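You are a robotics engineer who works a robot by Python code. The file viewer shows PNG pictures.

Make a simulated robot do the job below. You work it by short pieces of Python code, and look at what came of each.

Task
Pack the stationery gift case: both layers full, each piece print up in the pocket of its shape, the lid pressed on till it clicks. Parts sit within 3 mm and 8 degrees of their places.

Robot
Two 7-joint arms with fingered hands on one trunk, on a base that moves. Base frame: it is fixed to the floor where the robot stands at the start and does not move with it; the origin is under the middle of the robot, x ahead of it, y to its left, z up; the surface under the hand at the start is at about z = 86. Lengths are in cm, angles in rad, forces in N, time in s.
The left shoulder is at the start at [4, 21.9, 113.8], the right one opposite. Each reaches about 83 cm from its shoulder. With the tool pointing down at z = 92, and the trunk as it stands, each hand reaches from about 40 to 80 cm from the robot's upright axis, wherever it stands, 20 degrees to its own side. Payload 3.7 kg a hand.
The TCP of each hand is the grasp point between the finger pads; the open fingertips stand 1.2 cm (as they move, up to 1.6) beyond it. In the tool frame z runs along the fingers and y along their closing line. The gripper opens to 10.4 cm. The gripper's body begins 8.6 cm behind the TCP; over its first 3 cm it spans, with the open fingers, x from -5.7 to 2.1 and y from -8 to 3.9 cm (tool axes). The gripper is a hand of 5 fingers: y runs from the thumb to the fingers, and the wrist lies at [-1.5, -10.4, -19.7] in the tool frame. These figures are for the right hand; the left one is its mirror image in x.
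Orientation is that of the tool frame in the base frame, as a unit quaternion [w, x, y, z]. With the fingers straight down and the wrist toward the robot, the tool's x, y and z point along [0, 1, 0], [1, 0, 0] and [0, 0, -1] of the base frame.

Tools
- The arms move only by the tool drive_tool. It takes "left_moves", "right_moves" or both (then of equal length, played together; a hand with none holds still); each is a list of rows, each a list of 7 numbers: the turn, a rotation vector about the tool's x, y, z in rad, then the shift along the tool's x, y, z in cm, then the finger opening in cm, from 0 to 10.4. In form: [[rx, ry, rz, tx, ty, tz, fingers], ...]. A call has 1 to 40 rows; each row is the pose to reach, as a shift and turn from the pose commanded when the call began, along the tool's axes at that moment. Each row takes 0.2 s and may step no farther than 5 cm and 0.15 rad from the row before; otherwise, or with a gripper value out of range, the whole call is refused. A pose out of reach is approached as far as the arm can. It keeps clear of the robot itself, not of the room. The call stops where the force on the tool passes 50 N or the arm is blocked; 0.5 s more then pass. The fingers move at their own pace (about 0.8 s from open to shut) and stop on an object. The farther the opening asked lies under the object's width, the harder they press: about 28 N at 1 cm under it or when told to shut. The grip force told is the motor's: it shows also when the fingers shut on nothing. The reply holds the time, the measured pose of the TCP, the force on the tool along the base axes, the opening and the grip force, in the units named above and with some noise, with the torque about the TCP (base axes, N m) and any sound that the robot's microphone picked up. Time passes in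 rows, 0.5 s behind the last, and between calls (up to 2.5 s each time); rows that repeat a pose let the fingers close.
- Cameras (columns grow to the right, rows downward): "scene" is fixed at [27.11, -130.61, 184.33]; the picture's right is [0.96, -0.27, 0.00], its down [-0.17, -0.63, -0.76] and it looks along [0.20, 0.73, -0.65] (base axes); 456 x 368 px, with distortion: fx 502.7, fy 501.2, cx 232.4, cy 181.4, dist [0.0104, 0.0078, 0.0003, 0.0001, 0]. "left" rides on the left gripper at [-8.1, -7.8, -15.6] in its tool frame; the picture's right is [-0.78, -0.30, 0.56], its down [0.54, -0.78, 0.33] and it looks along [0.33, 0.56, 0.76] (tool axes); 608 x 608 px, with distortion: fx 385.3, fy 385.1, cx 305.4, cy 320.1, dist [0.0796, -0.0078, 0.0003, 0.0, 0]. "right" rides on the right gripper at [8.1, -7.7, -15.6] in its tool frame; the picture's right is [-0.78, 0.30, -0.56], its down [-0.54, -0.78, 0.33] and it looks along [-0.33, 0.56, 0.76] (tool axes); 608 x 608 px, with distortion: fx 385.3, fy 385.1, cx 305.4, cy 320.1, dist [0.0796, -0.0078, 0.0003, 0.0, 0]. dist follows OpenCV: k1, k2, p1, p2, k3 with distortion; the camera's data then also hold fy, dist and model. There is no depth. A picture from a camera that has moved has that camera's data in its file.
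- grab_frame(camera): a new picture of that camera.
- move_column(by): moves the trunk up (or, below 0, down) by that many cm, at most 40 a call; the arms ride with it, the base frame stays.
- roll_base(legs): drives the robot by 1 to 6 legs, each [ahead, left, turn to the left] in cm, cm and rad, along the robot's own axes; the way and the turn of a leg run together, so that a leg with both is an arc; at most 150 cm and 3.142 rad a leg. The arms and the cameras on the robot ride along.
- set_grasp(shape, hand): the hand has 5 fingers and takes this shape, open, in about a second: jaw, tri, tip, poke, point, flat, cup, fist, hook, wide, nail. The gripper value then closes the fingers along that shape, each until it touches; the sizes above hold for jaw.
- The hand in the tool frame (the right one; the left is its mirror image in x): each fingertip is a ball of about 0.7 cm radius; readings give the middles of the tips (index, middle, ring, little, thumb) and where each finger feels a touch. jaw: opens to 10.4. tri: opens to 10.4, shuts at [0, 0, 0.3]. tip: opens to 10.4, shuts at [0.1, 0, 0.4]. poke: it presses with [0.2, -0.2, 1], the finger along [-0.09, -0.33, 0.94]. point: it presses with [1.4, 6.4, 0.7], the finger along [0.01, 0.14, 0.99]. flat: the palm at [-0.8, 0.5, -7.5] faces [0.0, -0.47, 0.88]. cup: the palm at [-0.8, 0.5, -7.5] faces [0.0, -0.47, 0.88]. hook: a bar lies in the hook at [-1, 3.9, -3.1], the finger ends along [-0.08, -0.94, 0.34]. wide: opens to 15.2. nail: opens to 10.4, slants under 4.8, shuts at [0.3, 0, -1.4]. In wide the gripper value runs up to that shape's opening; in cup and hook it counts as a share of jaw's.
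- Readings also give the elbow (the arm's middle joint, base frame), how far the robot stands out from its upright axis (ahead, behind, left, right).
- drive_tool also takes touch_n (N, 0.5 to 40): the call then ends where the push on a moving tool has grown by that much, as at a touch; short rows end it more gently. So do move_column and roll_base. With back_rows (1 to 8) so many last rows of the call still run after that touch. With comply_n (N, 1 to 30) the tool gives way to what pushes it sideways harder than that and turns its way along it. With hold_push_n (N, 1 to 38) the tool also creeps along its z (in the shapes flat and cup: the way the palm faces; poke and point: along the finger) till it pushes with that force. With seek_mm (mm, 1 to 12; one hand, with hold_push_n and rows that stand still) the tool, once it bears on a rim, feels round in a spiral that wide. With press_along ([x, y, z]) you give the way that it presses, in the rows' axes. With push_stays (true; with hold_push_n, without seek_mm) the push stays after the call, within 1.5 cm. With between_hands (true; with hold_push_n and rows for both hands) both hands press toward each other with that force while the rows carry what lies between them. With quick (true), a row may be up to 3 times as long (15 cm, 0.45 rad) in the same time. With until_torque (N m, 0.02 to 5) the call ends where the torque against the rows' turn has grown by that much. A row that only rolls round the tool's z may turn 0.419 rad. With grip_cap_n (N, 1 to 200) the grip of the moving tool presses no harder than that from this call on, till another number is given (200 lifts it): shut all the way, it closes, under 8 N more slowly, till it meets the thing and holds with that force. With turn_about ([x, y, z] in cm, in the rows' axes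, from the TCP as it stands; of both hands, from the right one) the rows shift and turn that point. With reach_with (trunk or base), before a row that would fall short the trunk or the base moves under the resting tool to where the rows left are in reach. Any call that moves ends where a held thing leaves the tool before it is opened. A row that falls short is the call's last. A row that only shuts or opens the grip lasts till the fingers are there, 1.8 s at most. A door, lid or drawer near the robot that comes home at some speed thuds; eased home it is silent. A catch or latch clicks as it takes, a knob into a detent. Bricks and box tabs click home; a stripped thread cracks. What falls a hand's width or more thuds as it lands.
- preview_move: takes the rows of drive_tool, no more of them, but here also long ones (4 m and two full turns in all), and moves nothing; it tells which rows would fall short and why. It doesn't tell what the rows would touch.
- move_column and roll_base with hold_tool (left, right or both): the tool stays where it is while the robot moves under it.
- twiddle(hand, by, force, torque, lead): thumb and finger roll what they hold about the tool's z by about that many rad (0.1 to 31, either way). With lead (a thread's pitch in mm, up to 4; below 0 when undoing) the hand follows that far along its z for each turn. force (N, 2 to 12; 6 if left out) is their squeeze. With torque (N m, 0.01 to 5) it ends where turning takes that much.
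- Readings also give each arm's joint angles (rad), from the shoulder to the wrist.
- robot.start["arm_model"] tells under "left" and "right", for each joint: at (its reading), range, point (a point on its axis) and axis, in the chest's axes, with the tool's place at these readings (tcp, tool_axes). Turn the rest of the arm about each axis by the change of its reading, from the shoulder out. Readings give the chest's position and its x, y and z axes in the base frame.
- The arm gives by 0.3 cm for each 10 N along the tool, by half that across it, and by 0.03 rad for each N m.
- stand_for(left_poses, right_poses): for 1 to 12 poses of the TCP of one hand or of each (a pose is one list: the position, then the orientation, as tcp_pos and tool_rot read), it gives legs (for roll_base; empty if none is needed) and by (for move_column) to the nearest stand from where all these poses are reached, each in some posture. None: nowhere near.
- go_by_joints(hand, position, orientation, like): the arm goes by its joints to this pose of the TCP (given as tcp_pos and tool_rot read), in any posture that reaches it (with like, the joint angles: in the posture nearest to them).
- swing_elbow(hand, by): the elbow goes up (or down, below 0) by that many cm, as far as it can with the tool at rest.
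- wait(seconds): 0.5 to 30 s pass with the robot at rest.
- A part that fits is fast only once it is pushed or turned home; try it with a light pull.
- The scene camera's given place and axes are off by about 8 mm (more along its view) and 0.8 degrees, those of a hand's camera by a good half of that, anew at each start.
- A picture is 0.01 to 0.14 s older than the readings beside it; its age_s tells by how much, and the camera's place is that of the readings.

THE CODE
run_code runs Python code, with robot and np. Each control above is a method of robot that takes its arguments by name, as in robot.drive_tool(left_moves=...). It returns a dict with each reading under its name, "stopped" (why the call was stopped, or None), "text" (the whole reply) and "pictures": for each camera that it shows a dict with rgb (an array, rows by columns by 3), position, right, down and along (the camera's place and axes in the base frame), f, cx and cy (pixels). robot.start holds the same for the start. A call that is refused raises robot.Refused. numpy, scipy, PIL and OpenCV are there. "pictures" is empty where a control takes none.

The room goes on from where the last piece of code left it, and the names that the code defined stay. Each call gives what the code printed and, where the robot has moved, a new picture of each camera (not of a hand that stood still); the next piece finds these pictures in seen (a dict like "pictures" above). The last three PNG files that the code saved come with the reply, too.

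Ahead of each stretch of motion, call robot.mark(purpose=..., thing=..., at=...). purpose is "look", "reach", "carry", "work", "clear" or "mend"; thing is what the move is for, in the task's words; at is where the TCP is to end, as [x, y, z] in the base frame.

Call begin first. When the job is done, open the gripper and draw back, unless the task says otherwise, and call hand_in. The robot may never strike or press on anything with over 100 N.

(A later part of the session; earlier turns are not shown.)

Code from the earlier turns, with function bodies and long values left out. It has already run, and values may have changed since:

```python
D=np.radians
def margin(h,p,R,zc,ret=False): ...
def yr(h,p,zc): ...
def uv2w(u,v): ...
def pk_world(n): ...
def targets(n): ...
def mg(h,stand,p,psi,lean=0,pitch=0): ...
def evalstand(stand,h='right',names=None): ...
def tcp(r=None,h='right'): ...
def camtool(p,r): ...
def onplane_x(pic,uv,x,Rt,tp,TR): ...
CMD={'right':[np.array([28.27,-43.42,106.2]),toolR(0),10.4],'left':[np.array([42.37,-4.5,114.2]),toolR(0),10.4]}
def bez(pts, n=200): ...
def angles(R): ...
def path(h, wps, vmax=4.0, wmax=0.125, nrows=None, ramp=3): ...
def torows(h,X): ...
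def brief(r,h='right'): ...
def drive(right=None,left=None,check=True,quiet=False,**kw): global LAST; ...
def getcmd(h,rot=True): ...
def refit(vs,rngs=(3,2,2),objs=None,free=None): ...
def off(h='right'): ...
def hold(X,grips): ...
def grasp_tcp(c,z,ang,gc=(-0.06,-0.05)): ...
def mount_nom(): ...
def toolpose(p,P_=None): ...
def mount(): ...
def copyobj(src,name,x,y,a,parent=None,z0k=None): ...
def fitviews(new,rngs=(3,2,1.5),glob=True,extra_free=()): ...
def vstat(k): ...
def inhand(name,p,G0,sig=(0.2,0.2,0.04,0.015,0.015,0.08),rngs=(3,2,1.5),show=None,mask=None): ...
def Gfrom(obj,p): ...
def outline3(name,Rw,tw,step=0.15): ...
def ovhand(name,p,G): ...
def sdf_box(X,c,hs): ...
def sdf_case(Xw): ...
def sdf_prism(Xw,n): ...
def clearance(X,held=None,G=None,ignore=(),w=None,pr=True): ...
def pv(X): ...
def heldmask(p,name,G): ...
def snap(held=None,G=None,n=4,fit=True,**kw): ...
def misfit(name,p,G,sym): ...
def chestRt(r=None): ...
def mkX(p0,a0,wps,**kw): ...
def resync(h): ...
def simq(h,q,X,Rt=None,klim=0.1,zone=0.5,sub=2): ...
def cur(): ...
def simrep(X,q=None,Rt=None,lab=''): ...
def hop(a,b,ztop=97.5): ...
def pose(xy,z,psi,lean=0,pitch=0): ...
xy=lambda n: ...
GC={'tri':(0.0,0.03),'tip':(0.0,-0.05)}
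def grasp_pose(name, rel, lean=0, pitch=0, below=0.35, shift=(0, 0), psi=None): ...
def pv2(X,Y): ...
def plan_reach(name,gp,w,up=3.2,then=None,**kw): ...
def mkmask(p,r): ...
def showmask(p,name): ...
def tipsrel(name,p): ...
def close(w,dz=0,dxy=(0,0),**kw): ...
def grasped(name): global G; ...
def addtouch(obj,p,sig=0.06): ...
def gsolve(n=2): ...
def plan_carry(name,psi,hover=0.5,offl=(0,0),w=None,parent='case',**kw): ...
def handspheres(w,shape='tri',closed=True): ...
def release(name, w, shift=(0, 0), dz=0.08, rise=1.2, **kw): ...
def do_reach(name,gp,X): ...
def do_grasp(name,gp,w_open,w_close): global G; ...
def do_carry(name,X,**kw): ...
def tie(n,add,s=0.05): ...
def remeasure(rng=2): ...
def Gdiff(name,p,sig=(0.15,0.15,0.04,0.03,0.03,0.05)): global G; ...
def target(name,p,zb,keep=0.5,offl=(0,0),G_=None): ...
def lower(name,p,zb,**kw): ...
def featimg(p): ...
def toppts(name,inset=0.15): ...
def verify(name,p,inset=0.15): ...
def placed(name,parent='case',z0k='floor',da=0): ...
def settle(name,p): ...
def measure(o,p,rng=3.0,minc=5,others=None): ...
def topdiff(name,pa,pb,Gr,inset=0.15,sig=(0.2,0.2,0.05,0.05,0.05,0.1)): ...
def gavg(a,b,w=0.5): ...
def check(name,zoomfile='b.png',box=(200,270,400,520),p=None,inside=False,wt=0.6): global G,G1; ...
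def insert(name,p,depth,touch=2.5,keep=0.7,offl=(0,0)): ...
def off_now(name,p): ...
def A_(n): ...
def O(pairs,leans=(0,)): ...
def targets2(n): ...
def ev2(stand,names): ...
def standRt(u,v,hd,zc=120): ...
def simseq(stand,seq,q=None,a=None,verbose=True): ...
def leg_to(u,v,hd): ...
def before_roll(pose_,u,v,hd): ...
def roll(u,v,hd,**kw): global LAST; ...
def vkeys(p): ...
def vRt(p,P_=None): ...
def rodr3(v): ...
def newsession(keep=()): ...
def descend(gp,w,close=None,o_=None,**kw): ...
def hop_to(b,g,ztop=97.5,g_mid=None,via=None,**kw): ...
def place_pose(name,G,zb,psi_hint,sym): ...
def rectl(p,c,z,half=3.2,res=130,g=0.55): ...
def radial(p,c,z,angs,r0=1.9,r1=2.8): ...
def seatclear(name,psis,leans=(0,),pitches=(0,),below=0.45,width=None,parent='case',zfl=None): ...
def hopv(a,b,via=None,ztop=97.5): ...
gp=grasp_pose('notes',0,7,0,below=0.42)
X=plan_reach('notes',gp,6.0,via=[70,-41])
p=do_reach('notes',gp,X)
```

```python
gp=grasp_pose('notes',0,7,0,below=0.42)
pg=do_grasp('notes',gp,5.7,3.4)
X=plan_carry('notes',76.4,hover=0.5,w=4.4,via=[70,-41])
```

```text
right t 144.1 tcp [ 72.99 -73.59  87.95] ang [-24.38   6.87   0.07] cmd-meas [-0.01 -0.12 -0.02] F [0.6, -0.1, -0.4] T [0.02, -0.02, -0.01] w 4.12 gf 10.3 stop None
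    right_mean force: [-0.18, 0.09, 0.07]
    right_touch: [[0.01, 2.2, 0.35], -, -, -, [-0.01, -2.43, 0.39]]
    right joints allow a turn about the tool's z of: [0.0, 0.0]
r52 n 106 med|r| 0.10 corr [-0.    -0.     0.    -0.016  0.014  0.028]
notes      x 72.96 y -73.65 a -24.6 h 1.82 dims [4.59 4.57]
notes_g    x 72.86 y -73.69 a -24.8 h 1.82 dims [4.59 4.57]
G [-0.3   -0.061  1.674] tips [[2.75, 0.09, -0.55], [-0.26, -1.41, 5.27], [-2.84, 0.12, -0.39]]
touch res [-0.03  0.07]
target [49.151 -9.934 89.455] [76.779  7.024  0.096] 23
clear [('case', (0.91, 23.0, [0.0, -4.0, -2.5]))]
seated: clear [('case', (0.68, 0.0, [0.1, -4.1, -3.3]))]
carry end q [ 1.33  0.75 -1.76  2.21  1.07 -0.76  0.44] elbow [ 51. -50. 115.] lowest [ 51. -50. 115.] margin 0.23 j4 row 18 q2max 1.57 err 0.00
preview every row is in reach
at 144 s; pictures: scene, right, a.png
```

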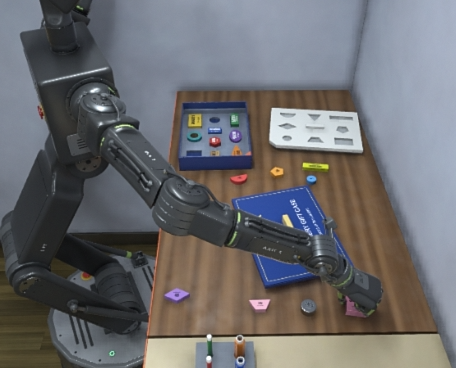

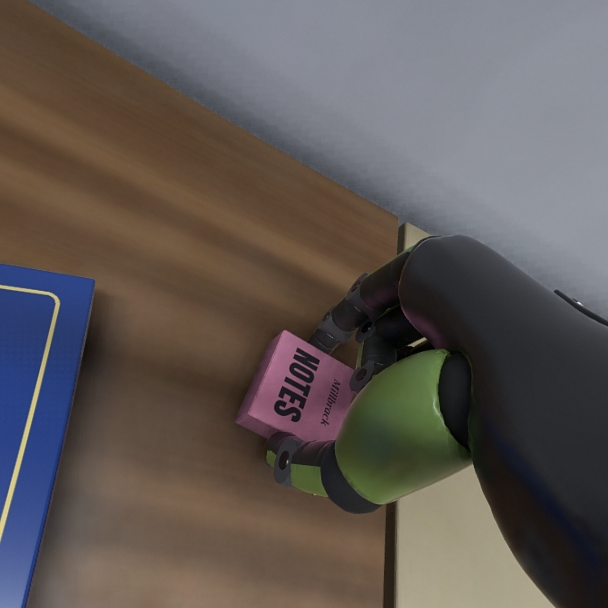

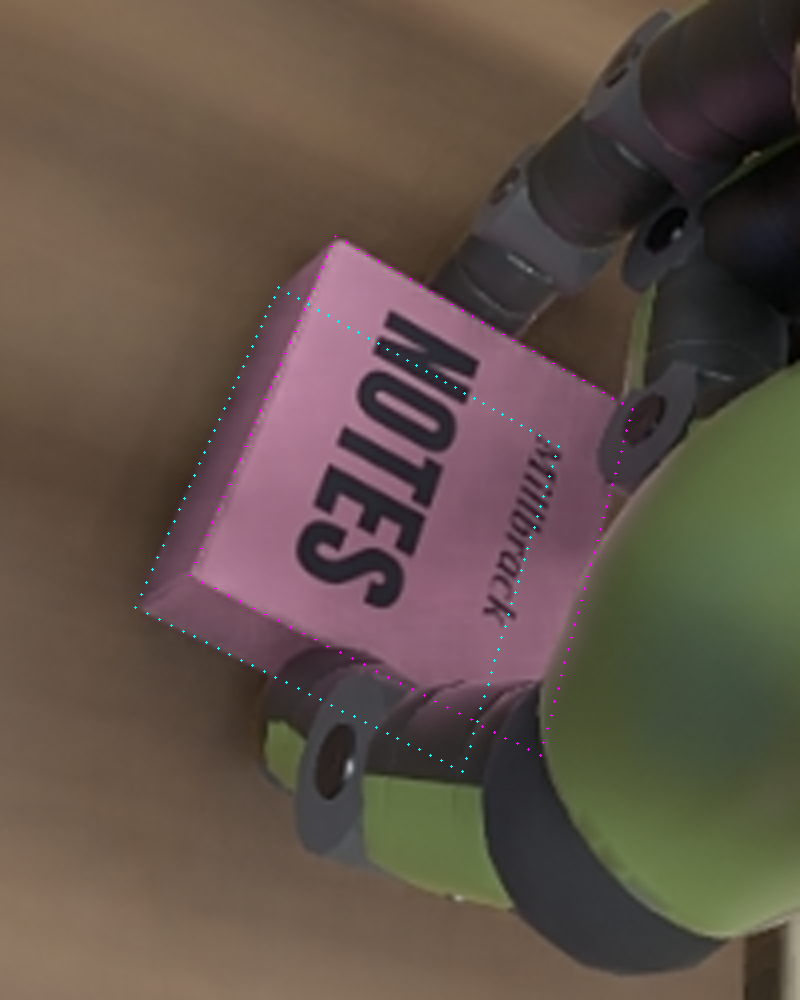

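```python
X[:,3]+=np.linspace(0,1,len(X))*D(0.6)
print(pv(X))
p=do_carry('notes',X)
```

```text
every row is in reach
right t 149.8 tcp [49.21 -9.99 89.6 ] ang [77.46  7.04 -0.03] cmd-meas [-0.06  0.06 -0.15] F [-0.1, 0.2, 0.1] T [-0.02, 0.02, -0.01] w 4.05 gf 9.6 stop None
    right_touch: [[-0.1, 2.16, 0.44], -, -, -, [-0.07, -2.43, 0.29]]
    right joints allow a turn about the tool's z of: [2.269, -3.491]
[1.344, 0.754, -1.765, 2.204, 1.091, -0.749, 0.419] [51.29, -49.64, 115.04]
r53 n 337 med|r| 0.15 corr [ 0.    -0.    -0.     0.031 -0.095  0.099]
topdiff [-0.003 -0.047 -0.026] [-0.07 -0.06  1.08] rms 0.20
inhand notes d [ 0.001 -0.005  0.005] [-0.14 -0.04 -0.01] n 105 med 0.07
inhand notes d [-0.021 -0.043 -0.001] [0.21 0.57 0.97] n 110 med 0.11
   pick  case axes [ 0.045 -0.018] z 0.62 yaw 0.72 tilt [ 0.02 -0.01]
   print case axes [ 0.092 -0.02 ] z 0.59 yaw 1.81 tilt [-0.06 -0.05]
   edge  case axes [ 0.084 -0.04 ] z 0.61 yaw 1.71 tilt [0.5 0.5]
   cmd-cam [-0.037  0.038 -0.118] [-0.13 -0.02  0.01]
p_notes    x -6.60 y -8.93 a -0.0 h 1.10 dims [4.8  4.79]
at 150 s; pictures: scene, right, b.png
```

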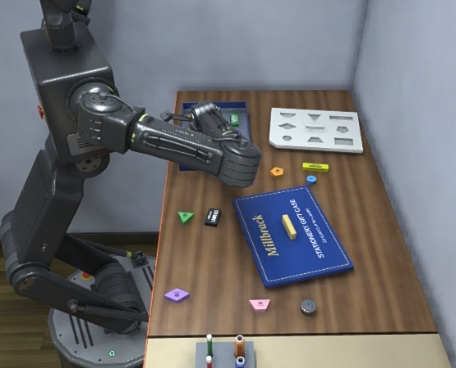

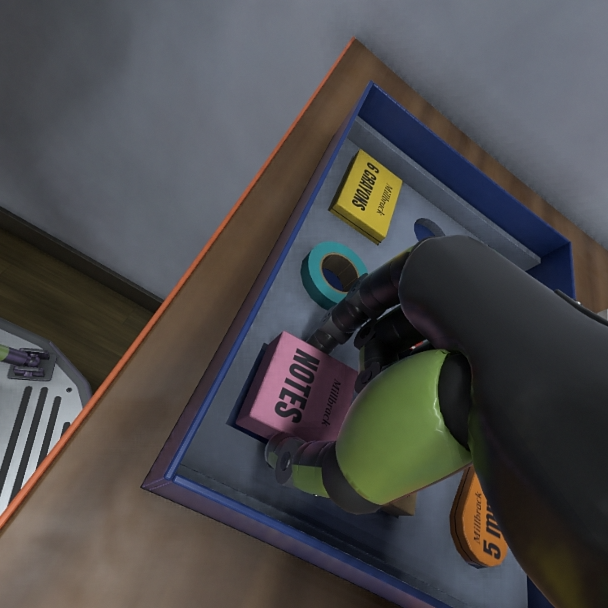

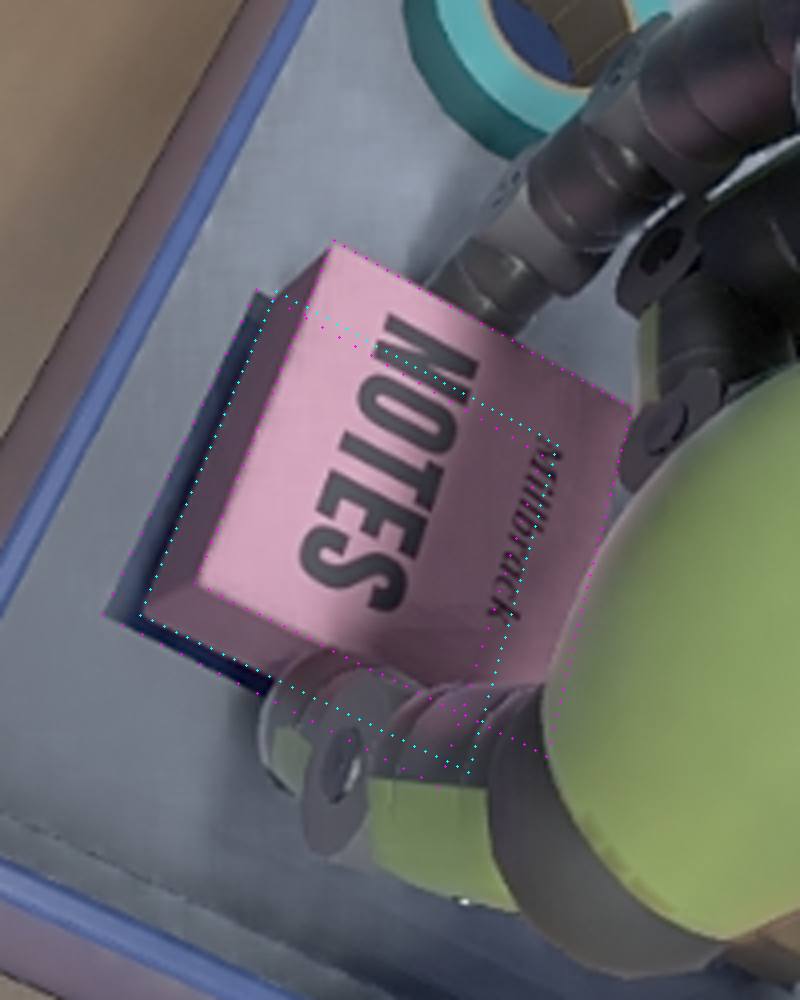

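```python
lower('notes',p,0.2,keep=0.5,offl=(-0.02,0)); p=check('notes')
```

```text
to [49.069 -9.902 89.112] [75.767  6.921 -0.113]
right t 150.7 tcp [ 49.1  -10.01  89.33] ang [75.97  7.16 -0.04] cmd-meas [-0.03  0.11 -0.22] F [-0.6, 0.3, 0.4] T [0.02, -0.02, 0.02] w 4.05 gf 9.7 stop None
    right_touch: [[-0.1, 2.13, 0.36], -, -, -, [-0.14, -2.43, 0.31]]
    right joints allow a turn about the tool's z of: [2.269, -3.491]
r54 n 332 med|r| 0.18 corr [ 0.     0.001  0.     0.061 -0.051 -0.055]
topdiff [-0.002 -0.047 -0.025] [-0.09 -0.09  1.08] rms 0.19
inhand notes d [ 0.001 -0.004  0.005] [-0.14 -0.04 -0.01] n 105 med 0.07
inhand notes d [-0.025 -0.039 -0.005] [0.39 0.62 0.96] n 110 med 0.11
   pick  case axes [-0.061 -0.058] z 0.31 yaw -0.77 tilt [ 0.14 -0.04]
   print case axes [-0.014 -0.061] z 0.28 yaw 0.31 tilt [ 0.02 -0.11]
   edge  case axes [-0.027 -0.085] z 0.30 yaw 0.21 tilt [0.82 0.47]
   cmd-cam [-0.009  0.086 -0.146] [-0.25 -0.25 -0.2 ]
at 151 s; pictures: scene, right, b.png
```

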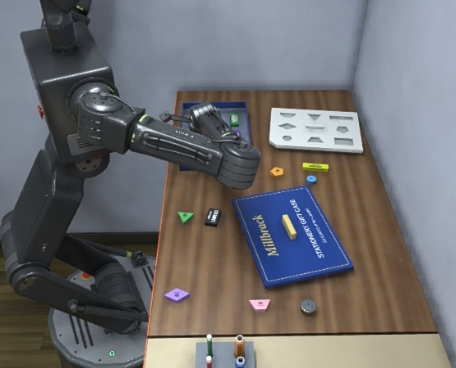

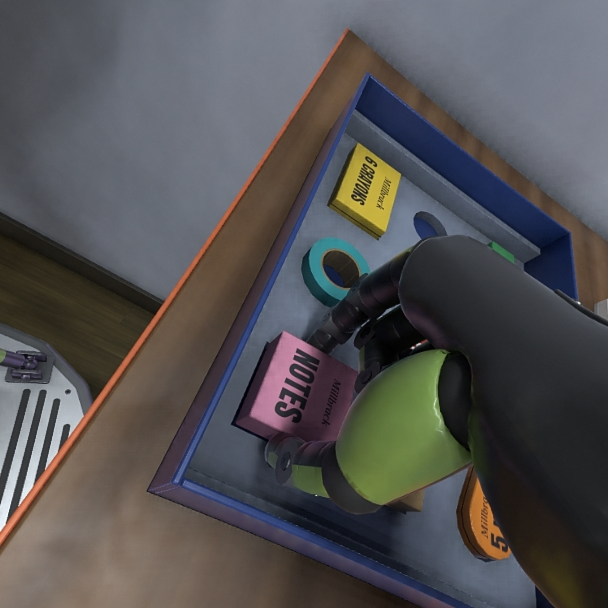

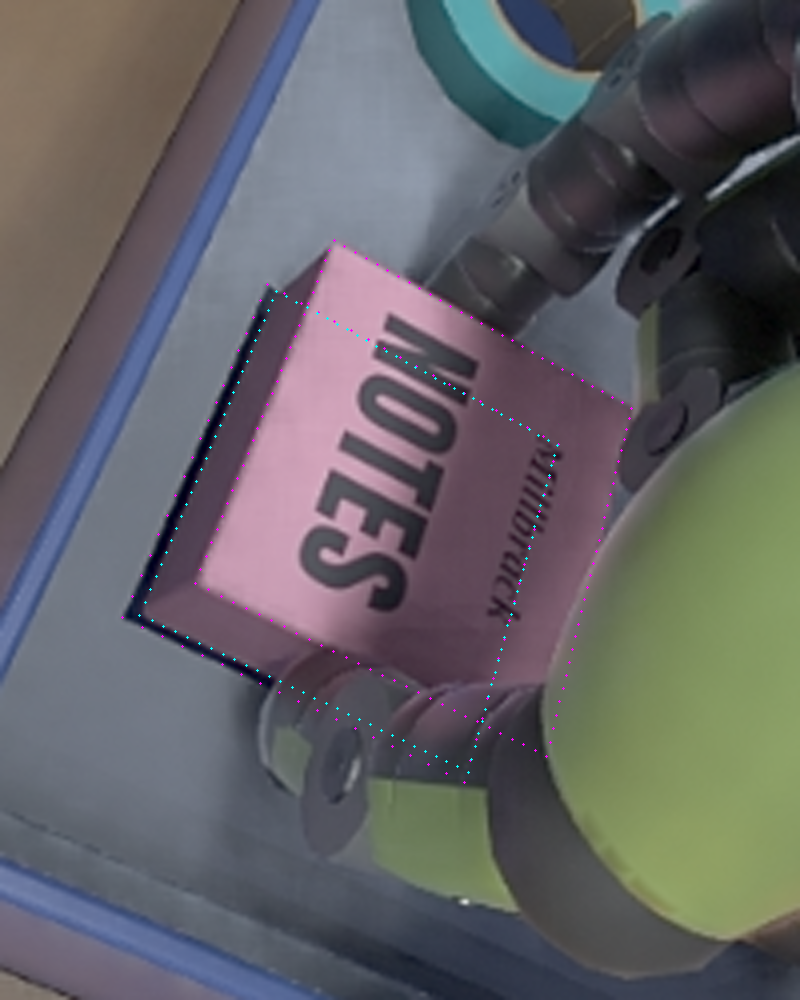

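```python
insert('notes',p,0.5,keep=0.7,offl=(-0.01,0)); p=check('notes',inside=True)
```

```text
shift [0.019 0.037] [-0.08 -0.14 -0.07] down 0.74
right t 152.2 tcp [49.11 -9.85 88.73] ang [75.5   6.83 -0.06] cmd-meas [-0.08 -0.03 -0.16] F [-0.7, 0.6, 0.1] T [0.01, 0.0, 0.0] w 3.82 gf 9.9 stop stopped in row 4 (right hand): the force on the tool changed by as much as was asked; the commanded pose now lies on the row's line, as far along as the tool got
    right_touch: [[0.03, 2.22, 0.34], -, -, -, [-0.02, -2.36, 0.28]]
    right joints allow a turn about the tool's z of: [2.269, -3.491]
    stopped in row 4 (right hand): the force on the tool changed by as much as was asked; the commanded pose now lies on the row's line, as far along as the tool got
r55 n 348 med|r| 0.19 corr [-0.    -0.    -0.    -0.005 -0.026 -0.017]
topdiff [ 0.016  0.015 -0.062] [0.2  0.46 0.7 ] rms 0.19
   pick  case axes [-0.061  0.047] z -0.25 yaw -1.28 tilt [-0.25  0.08]
   print case axes [-0.076  0.064] z -0.31 yaw -0.59 tilt [0.07 0.48]
   cmd-cam [-0.061 -0.001 -0.127] [ 0.18  0.01 -0.3 ]
at 152 s; pictures: scene, right, b.png
```

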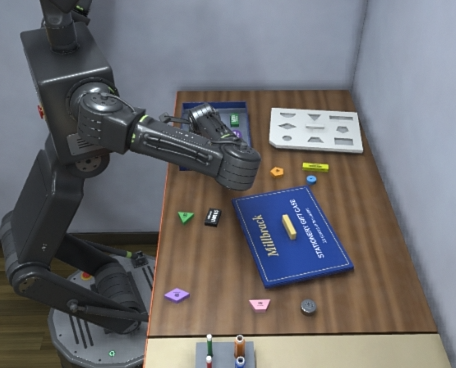

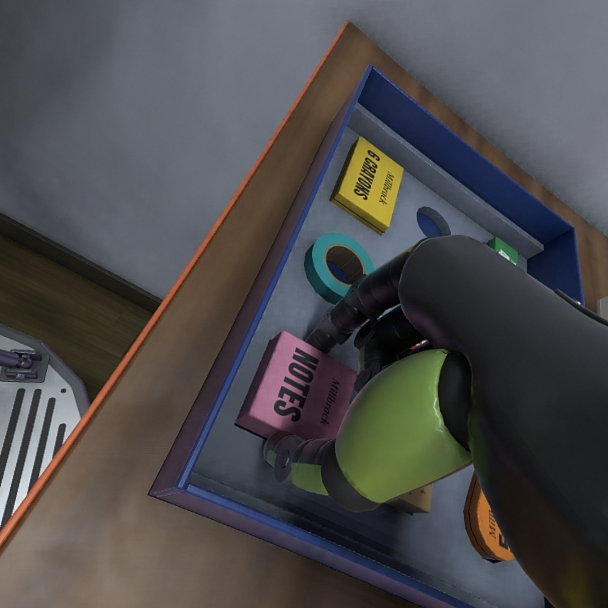

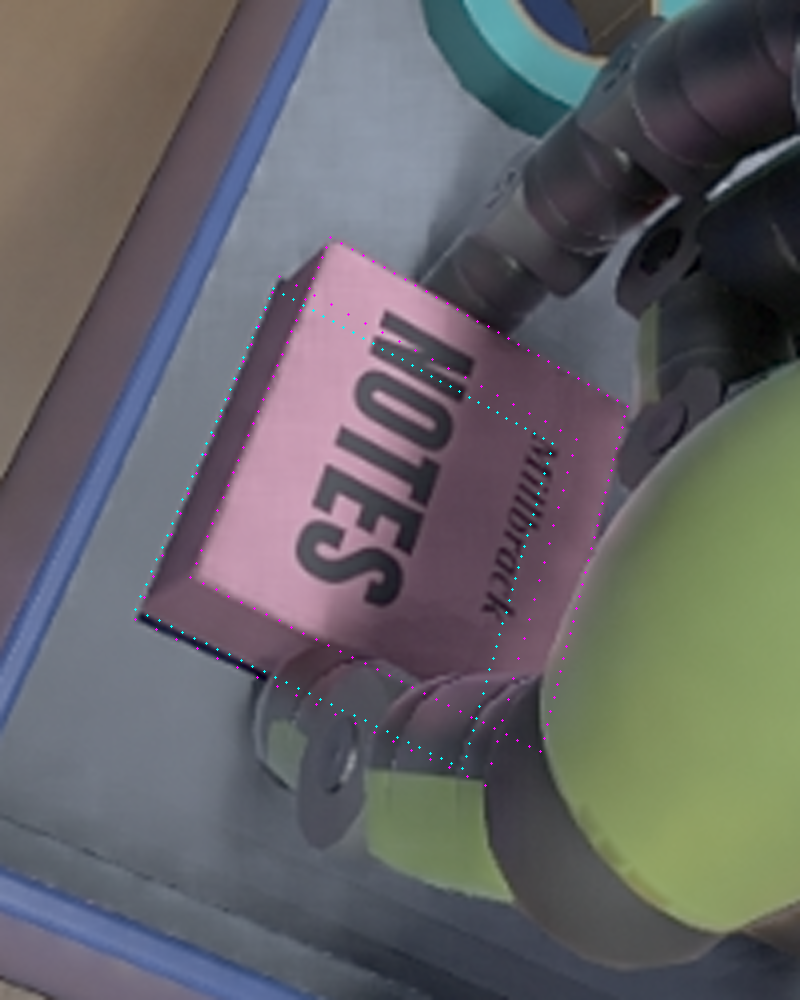

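```python
release('notes',5.0,rise=2.0,dz=-0.1,shift=(0.03,0.03)); p=snap(); settle('notes',p)
for ps,pl in ((-30,10),(-20,10),(-10,10),(0,20)):
  for le in (0,8):
    gp=grasp_pose('sharp',0,le,0,below=0.42,psi=ps)
    print('---',ps,pl,le)
    X=hop_to(gp+[0,0,3.2,0,0,0],4.8,via=[68,-42]); q=simrep(np.r_[[cur()],X],lab='reach')
    Y=hopv(gp,pose(xy('p_sharp'),89,pl,le),[72,-36]); simrep(Y,q,lab='carry'); print(len(X),len(Y),pv2(X,Y))
```

```text
right t 153.5 tcp [49.03 -9.9  90.44] ang [75.38  6.83 -0.05] cmd-meas [0.04 0.04 0.03] F [0.5, 1.0, 0.0] T [-0.01, 0.0, 0.01] w 4.98 gf 0.1 stop None
    right joints allow a turn about the tool's z of: [2.269, -3.491]
r56 n 306 med|r| 0.16 corr [-0.    -0.    -0.001 -0.036  0.006  0.031]
verify notes xyz [ 0.11  0.09 -0.1 ] tilt,yaw [0.5 0.1 0. ] rms 0.20
notes@     x -6.68 y -8.84 a 90.0 h 1.82 dims [4.57 4.55]
p_notes    x -6.60 y -8.93 a -0.0 h 1.09 dims [4.8  4.79]
--- -30 10 0
reach end q [ 1.46  1.79 -1.82  1.62  1.09 -0.7   0.81] elbow [ 25. -65. 121.] lowest [ 51. -50. 116.] margin 0.20 j4 row 3 q2max 1.83 err 0.00
carry end q [ 1.38 -0.05 -1.76  1.55  0.73 -1.46  1.72] elbow [ 55. -25. 114.] lowest [ 55. -25. 114.] margin 0.35 j2 row 24 q2max 1.80 err 0.00
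21 26 every row is in reach
--- -30 10 8
reach end q [ 1.46  1.82 -1.83  1.57  1.32 -0.57  0.67] elbow [ 24. -65. 121.] lowest [ 51. -50. 116.] margin 0.20 j4 row 3 q2max 1.85 err 0.00
carry end q [ 1.36  0.04 -1.74  1.63  0.67 -1.36  1.8 ] elbow [ 55. -28. 114.] lowest [ 55. -28. 114.] margin 0.40 j4 row 13 q2max 1.83 err 0.00
21 26 every row is in reach
--- -20 10 0
reach end q [ 1.47  1.8  -1.82  1.57  1.3  -0.61  0.47] elbow [ 25. -65. 121.] lowest [ 51. -50. 116.] margin 0.20 j4 row 3 q2max 1.83 err 0.00
carry end q [ 1.37 -0.05 -1.75  1.55  0.72 -1.46  1.71] elbow [ 55. -25. 114.] lowest [ 55. -25. 114.] margin 0.36 j2 row 24 q2max 1.81 err 0.00
21 26 every row is in reach
--- -20 10 8
reach end q [ 1.47  1.81 -1.84  1.49  1.63 -0.54  0.23] elbow [ 24. -65. 121.] lowest [ 51. -50. 116.] margin 0.21 j4 row 3 q2max 1.84 err 0.00
carry end q [ 1.34  0.04 -1.73  1.63  0.66 -1.37  1.78] elbow [ 55. -28. 113.] lowest [ 55. -28. 113.] margin 0.41 j4 row 14 q2max 1.83 err 0.00
21 26 every row is in reach
--- -10 10 0
reach end q [ 1.47  1.8  -1.83  1.51  1.57 -0.57  0.07] elbow [ 25. -65. 121.] lowest [ 51. -50. 116.] margin 0.21 j4 row 3 q2max 1.83 err 0.00
carry end q [ 1.36 -0.04 -1.74  1.55  0.71 -1.47  1.7 ] elbow [ 54. -25. 114.] lowest [ 54. -25. 114.] margin 0.36 j2 row 24 q2max 1.81 err 0.00
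21 26 every row is in reach
--- -10 10 8
reach end q [ 1.5   1.79 -1.87  1.4   1.93 -0.58 -0.2 ] elbow [ 25. -65. 121.] lowest [ 51. -50. 116.] margin 0.22 j4 row 3 q2max 1.82 err 0.00
carry end q [ 1.32  0.05 -1.71  1.63  0.65 -1.38  1.77] elbow [ 55. -28. 113.] lowest [ 55. -28. 113.] margin 0.41 j4 row 14 q2max 1.81 err 0.00
21 26 every row is in reach
--- 0 20 0
reach end q [ 1.5   1.78 -1.85  1.43  1.86 -0.6  -0.34] elbow [ 25. -65. 121.] lowest [ 51. -50. 116.] margin 0.22 j4 row 3 q2max 1.81 err 0.00
carry end q [ 1.34  0.02 -1.71  1.59  0.68 -1.37  1.54] elbow [ 55. -27. 113.] lowest [ 55. -27. 113.] margin 0.42 j2 row 24 q2max 1.80 err 0.00
21 26 every row is in reach
--- 0 20 8
reach end q [ 1.51  1.75 -1.89  1.29  2.17 -0.67 -0.56] elbow [ 26. -65. 120.] lowest [ 51. -50. 116.] margin 0.22 j4 row 2 q2max 1.79 err 0.00
carry end q [ 1.31  0.1  -1.69  1.65  0.65 -1.26  1.59] elbow [ 55. -30. 112.] lowest [ 55. -30. 112.] margin 0.44 j4 row 15 q2max 1.78 err 0.00
21 26 every row is in reach
at 153 s; pictures: scene, right, b.png
```

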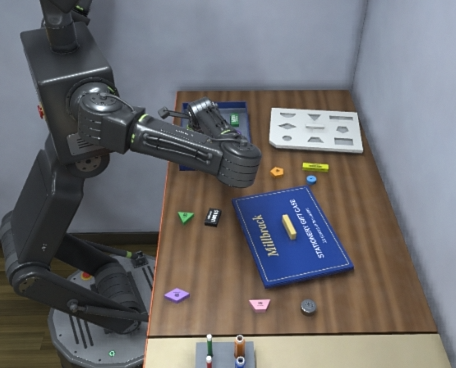

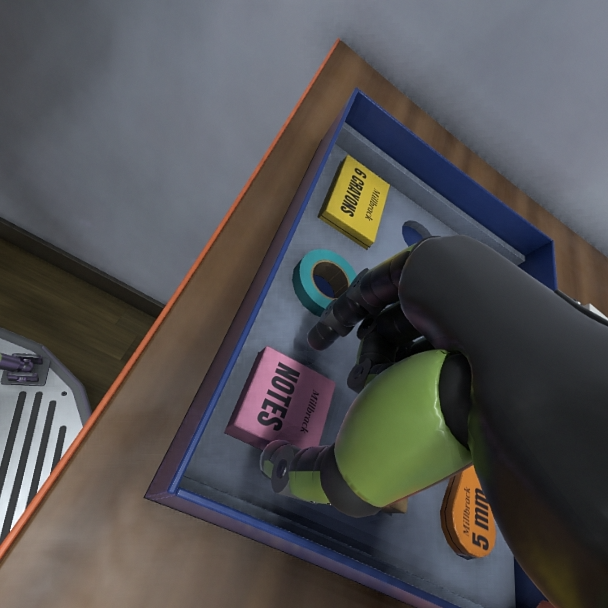

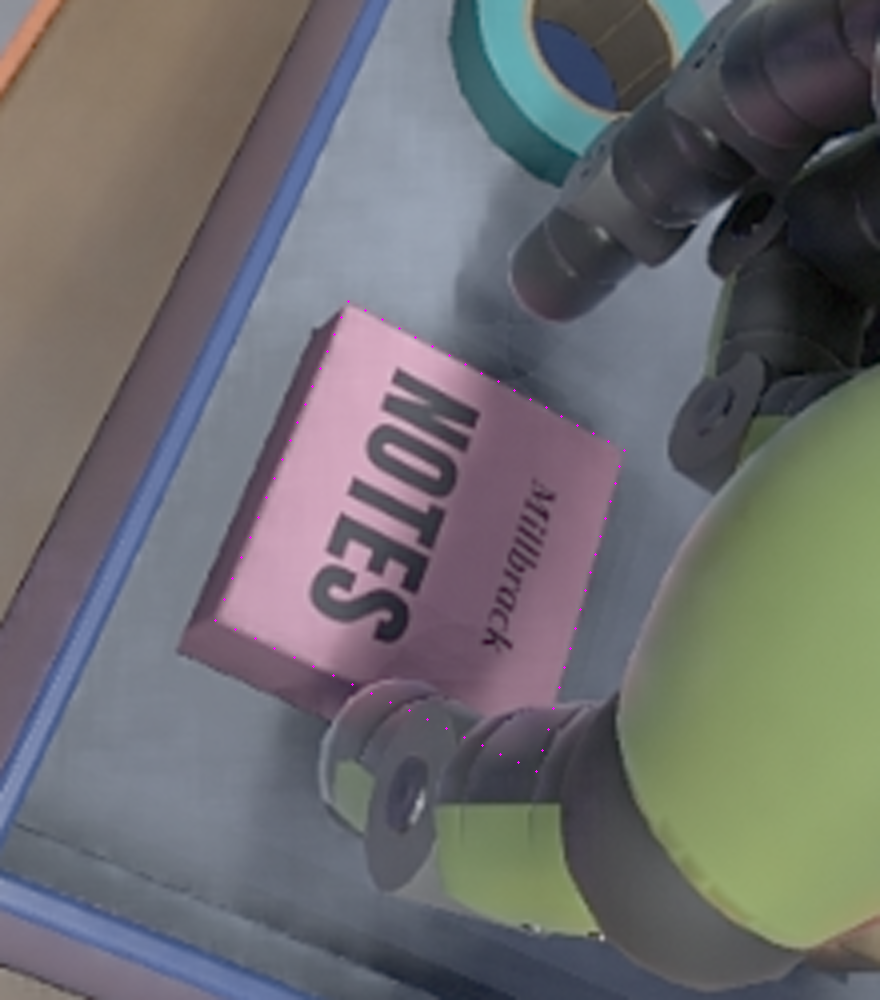

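```python
gp=grasp_pose('sharp',0,0,0,below=0.42,psi=5)
X=plan_reach('sharp',gp,4.8,via=[68,-42])
Y=hopv(gp,pose(xy('p_sharp'),89,15,0),[72,-36]); print(pv2(X,Y))
p=do_reach('sharp',gp,X)
```

```text
clear [('sharp', (0.62, 22.0, [0.0, -3.1, 0.3])), ('case', (1.03, 0.0, [0.0, -4.0, -1.8])), ('notes@', (1.23, 0.0, [0.0, 3.2, 0.4]))]
reach end q [ 1.51  1.77 -1.87  1.38  1.98 -0.63 -0.53] elbow [ 26. -65. 120.] lowest [ 51. -50. 116.] margin 0.22 j4 row 3 q2max 1.80 err 0.00
preview every row is in reach
every row is in reach
right t 158.7 tcp [ 62.25 -71.03  91.03] ang [ 4.94 -0.15  0.17] cmd-meas [-0.07 -0.19 -0.03] F [0.5, 0.9, -0.2] T [-0.02, -0.01, 0.03] w 4.82 gf 0.1 stop None
    right joints allow a turn about the tool's z of: [0.175, -1.222]
[1.44, 1.772, -1.794, 1.408, 1.957, -0.628, -0.49] [25.61, -65.5, 120.95]
r57 n 334 med|r| 0.14 corr [ 0.001 -0.001  0.001 -0.021 -0.    -0.016]
sharp      x 62.15 y -71.25 a -0.0 h 1.67 dims [3.46]
at 159 s; pictures: scene, right, a.png
```

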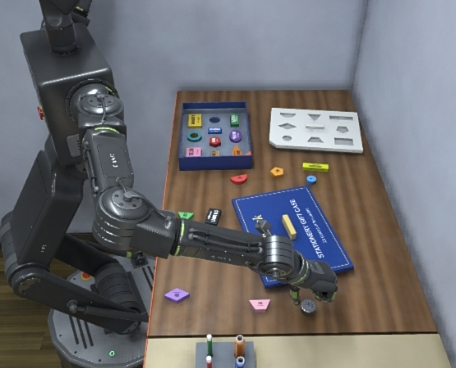

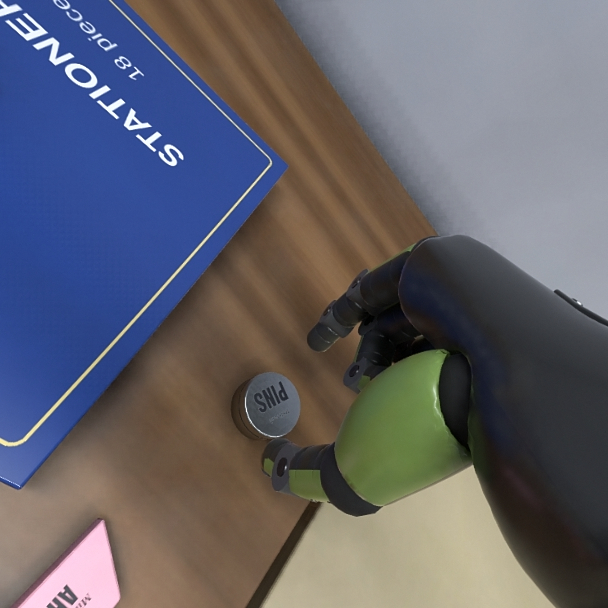

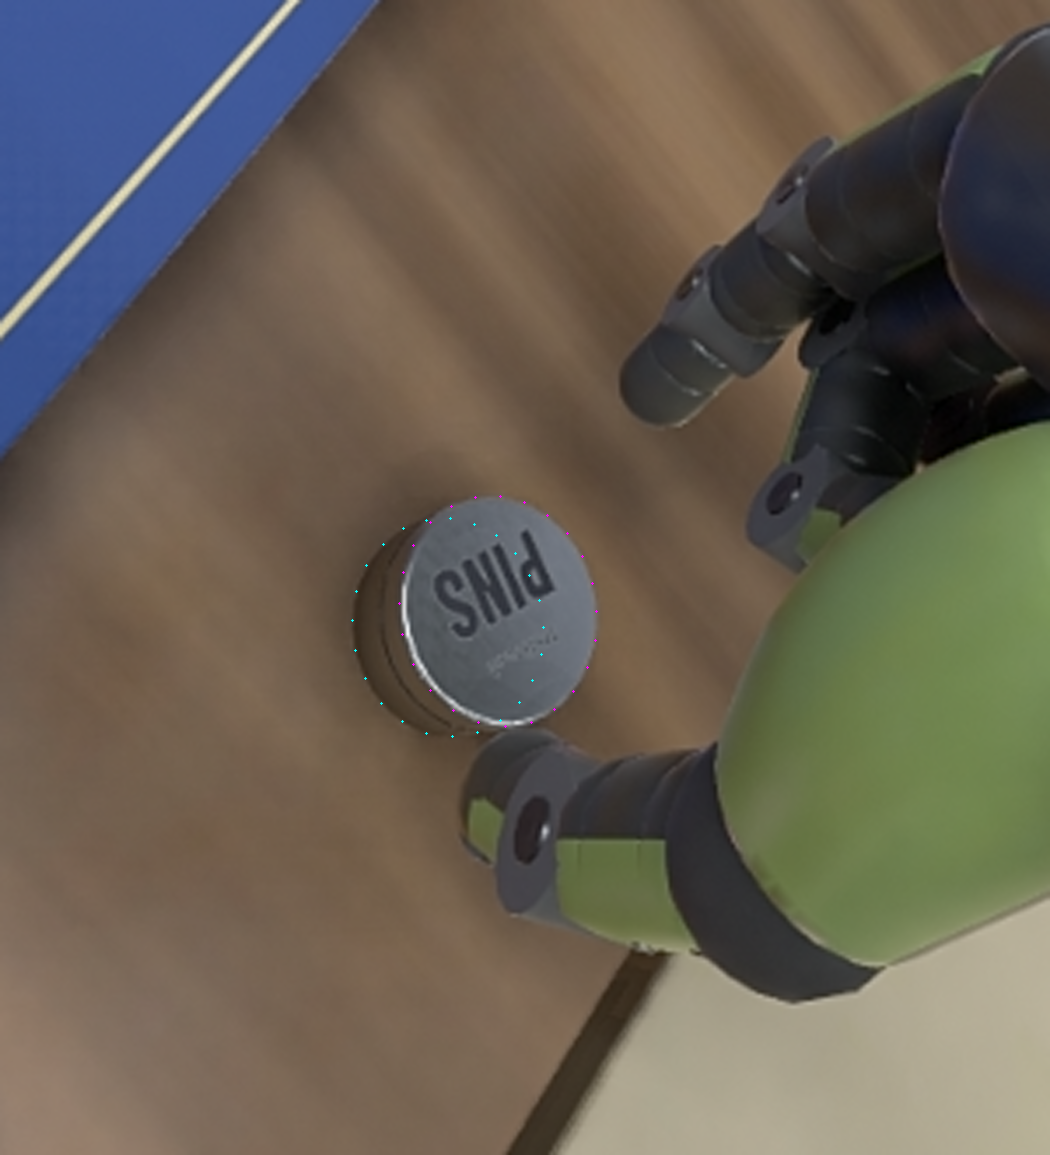

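```python
print(CMD['right'][0]-toolpose(p)[0], GC)
gp=grasp_pose('sharp',0,0,0,below=0.42,psi=5); print(gp,cur())
```

```text
[-0.095 -0.085 -0.02 ] {'tri': (0.0, 0.03), 'tip': (0.0, -0.05)}
[ 62.202 -71.247  87.784   0.087   0.      0.   ] [ 62.175 -71.225  90.996   0.087   0.      0.      4.8  ]
at 159 s; pictures: none, as the robot has not moved
```

```python
gp[:2]+=np.array([-0.03,-0.05])
pg=do_grasp('sharp',gp,4.5,2.3)
X=plan_carry('sharp',15,hover=0.5,w=3.3,via=[72,-36])
```

```text
right t 161.4 tcp [ 62.29 -71.21  87.76] ang [4.94 0.01 0.16] cmd-meas [-0.12 -0.09  0.02] F [-0.6, 0.7, -0.1] T [0.0, -0.02, 0.03] w 3.1 gf 9.3 stop None
    right_mean force: [-0.08, -0.04, 0.16]
    right_touch: [[-0.04, 1.58, 0.41], -, -, -, [-0.01, -1.74, 0.26]]
    right joints allow a turn about the tool's z of: [0.0, -1.047]
r58 n 307 med|r| 0.11 corr [-0.001 -0.    -0.001 -0.032  0.096  0.028]
sharp      x 62.16 y -71.24 a -0.0 h 1.67 dims [3.46]
sharp_g    x 62.19 y -71.27 a -0.0 h 1.67 dims [3.46]
G [-0.061 -0.052  1.576] tips [[2.1, 0.28, -0.47], [-0.12, -0.87, 5.46], [-2.15, -0.1, -0.37]]
touch res [-0.08 -0.04]
target [60.169  6.899 89.358] [15.    -0.041  0.321] 25
clear [('case', (1.62, 25.0, [0.3, 3.9, -2.9])), ('crayons@', (1.77, 25.0, [0.0, -2.6, -0.1]))]
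seated: clear [('crayons@', (1.34, 1.0, [0.0, -3.0, -1.0])), ('case', (1.37, 0.0, [0.4, 4.0, -3.4])), ('clips@', (1.99, 0.0, [0.1, 3.2, -0.9]))]
carry end q [ 1.31 -0.01 -1.67  1.56  0.67 -1.46  1.57] elbow [ 54. -26. 112.] lowest [ 54. -26. 112.] margin 0.39 j2 row 24 q2max 1.79 err 0.00
preview every row is in reach
at 161 s; pictures: scene, right, a.png
```

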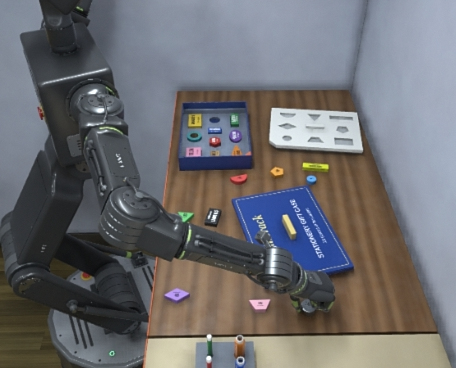

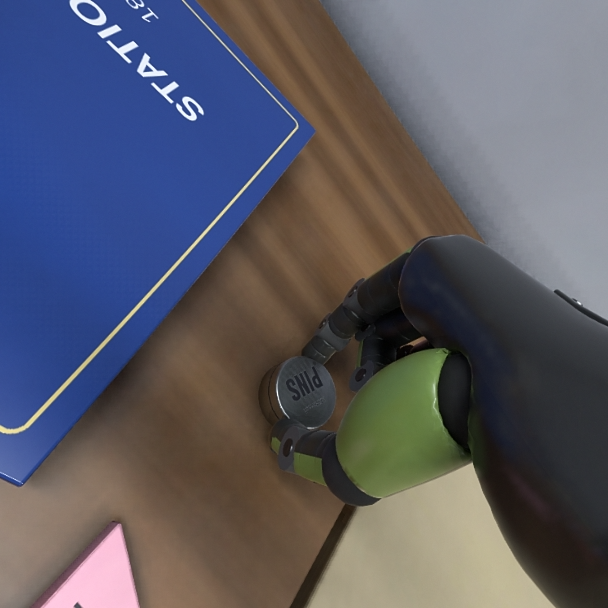

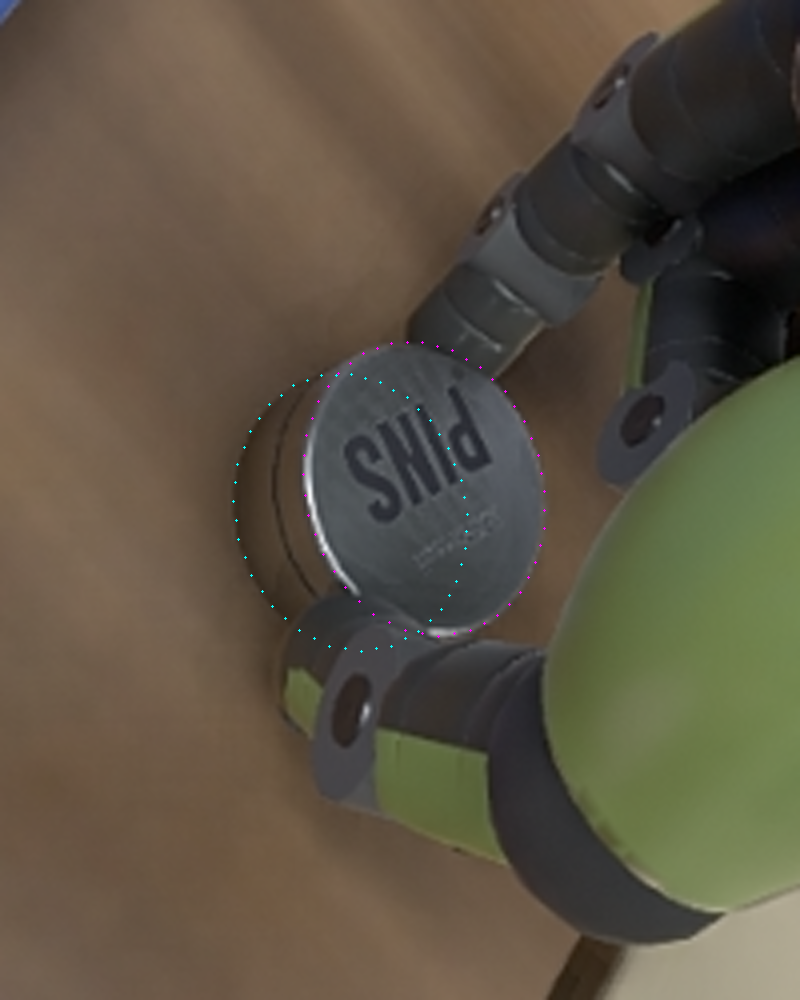

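```python
p=do_carry('sharp',X)
```

```text
right t 167.5 tcp [60.41  6.86 89.42] ang [15.21 -0.12  0.34] cmd-meas [-0.24  0.04 -0.06] F [0.2, -0.6, -0.5] T [0.01, -0.02, -0.01] w 3.08 gf 9.8 stop None
    right_touch: [[0.08, 1.65, 0.39], -, -, -, [-0.05, -1.76, 0.35]]
    right joints allow a turn about the tool's z of: [1.047, -2.443]
[1.344, -0.016, -1.702, 1.566, 0.696, -1.438, 1.599] [54.29, -25.82, 113.64]
r59 n 555 med|r| 0.17 corr [-0.002 -0.001 -0.001 -0.017 -0.004  0.061]
topdiff [-0.007  0.08   0.021] [ 0.28  0.69 -0.47] rms 0.36
inhand sharp d [-0.025  0.007  0.016] [-0.08  0.64 -0.13] n 72 med 0.19
inhand sharp d [ 0.001  0.104 -0.014] [ 1.86  3.06 -0.78] n 75 med 0.39
   pick  case axes [0.122 0.058] z 0.67 yaw -0.00 tilt [0.09 0.07]
   print case axes [0.083 0.129] z 0.69 yaw 0.03 tilt [ 0.82 -0.08]
   edge  case axes [0.105 0.157] z 0.63 yaw -0.03 tilt [ 2.8  -1.42]
   cmd-cam [-0.134 -0.029 -0.167] [-0.21  0.05 -0.11]
p_sharp    x -0.00 y 10.04 a -0.0 h 1.10 dims [3.65]
at 168 s; pictures: scene, right, b.png
```

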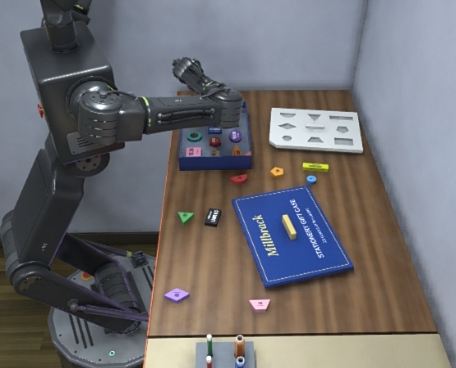

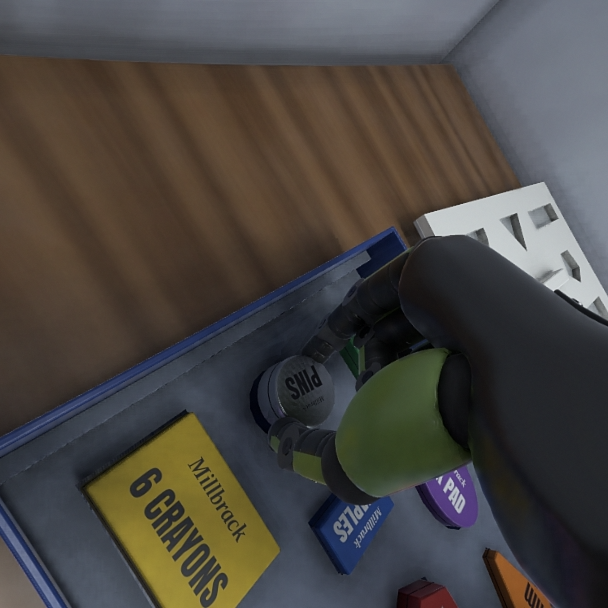

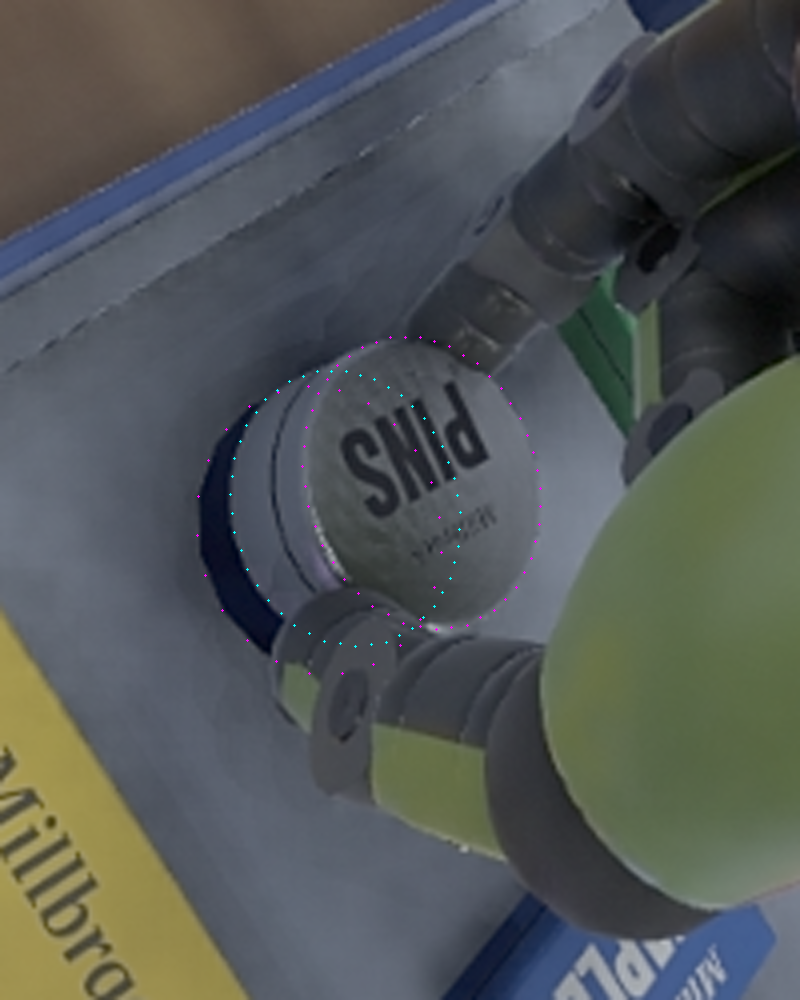

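```python
p=check('sharp',p=p,inside=True)
lower('sharp',p,0.2,keep=0.5); p=check('sharp'); p=check('sharp',p=p,inside=True)
```

```text
topdiff [-0.007  0.08   0.021] [ 0.28  0.69 -0.47] rms 0.36
   pick  case axes [0.122 0.058] z 0.67 yaw -0.00 tilt [0.09 0.07]
   print case axes [0.083 0.129] z 0.69 yaw 0.03 tilt [ 0.82 -0.08]
   cmd-cam [-0.134 -0.029 -0.167] [-0.21  0.05 -0.11]
to [60.103  6.81  88.956] [15.    -0.379 -0.336]
right t 168.5 tcp [60.23  6.79 88.97] ang [15.28 -0.46  0.23] cmd-meas [-0.13  0.02 -0.01] F [0.0, 0.1, 0.0] T [0.03, -0.03, 0.0] w 3.08 gf 10.0 stop None
    right_touch: [[0.09, 1.64, 0.43], -, -, -, [-0.05, -1.79, 0.21]]
    right joints allow a turn about the tool's z of: [1.047, -2.443]
r60 n 538 med|r| 0.19 corr [ 0.    -0.001 -0.001  0.056 -0.052 -0.043]
topdiff [0.003 0.069 0.003] [ 0.19  0.72 -0.52] rms 0.36
inhand sharp d [-0.025  0.008  0.016] [-0.08  0.64 -0.13] n 72 med 0.19
inhand sharp d [ 0.     0.1   -0.014] [ 1.49  3.19 -0.36] n 72 med 0.41
   pick  case axes [ 0.047 -0.095] z 0.20 yaw -0.04 tilt [-0.32  0.27]
   print case axes [ 0.021 -0.031] z 0.20 yaw 0.04 tilt [0.42 0.2 ]
   edge  case axes [ 0.031 -0.   ] z 0.17 yaw 0.04 tilt [ 2.46 -0.84]
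   cmd-cam [-0.077  0.007 -0.103] [-0.17  0.   -0.42]
topdiff [0.003 0.069 0.003] [ 0.19  0.72 -0.52] rms 0.36
   pick  case axes [ 0.047 -0.095] z 0.20 yaw -0.04 tilt [-0.32  0.27]
   print case axes [ 0.021 -0.031] z 0.20 yaw 0.04 tilt [0.42 0.2 ]
   cmd-cam [-0.077  0.007 -0.103] [-0.17  0.   -0.42]
at 168 s; pictures: scene, right, b.png
```

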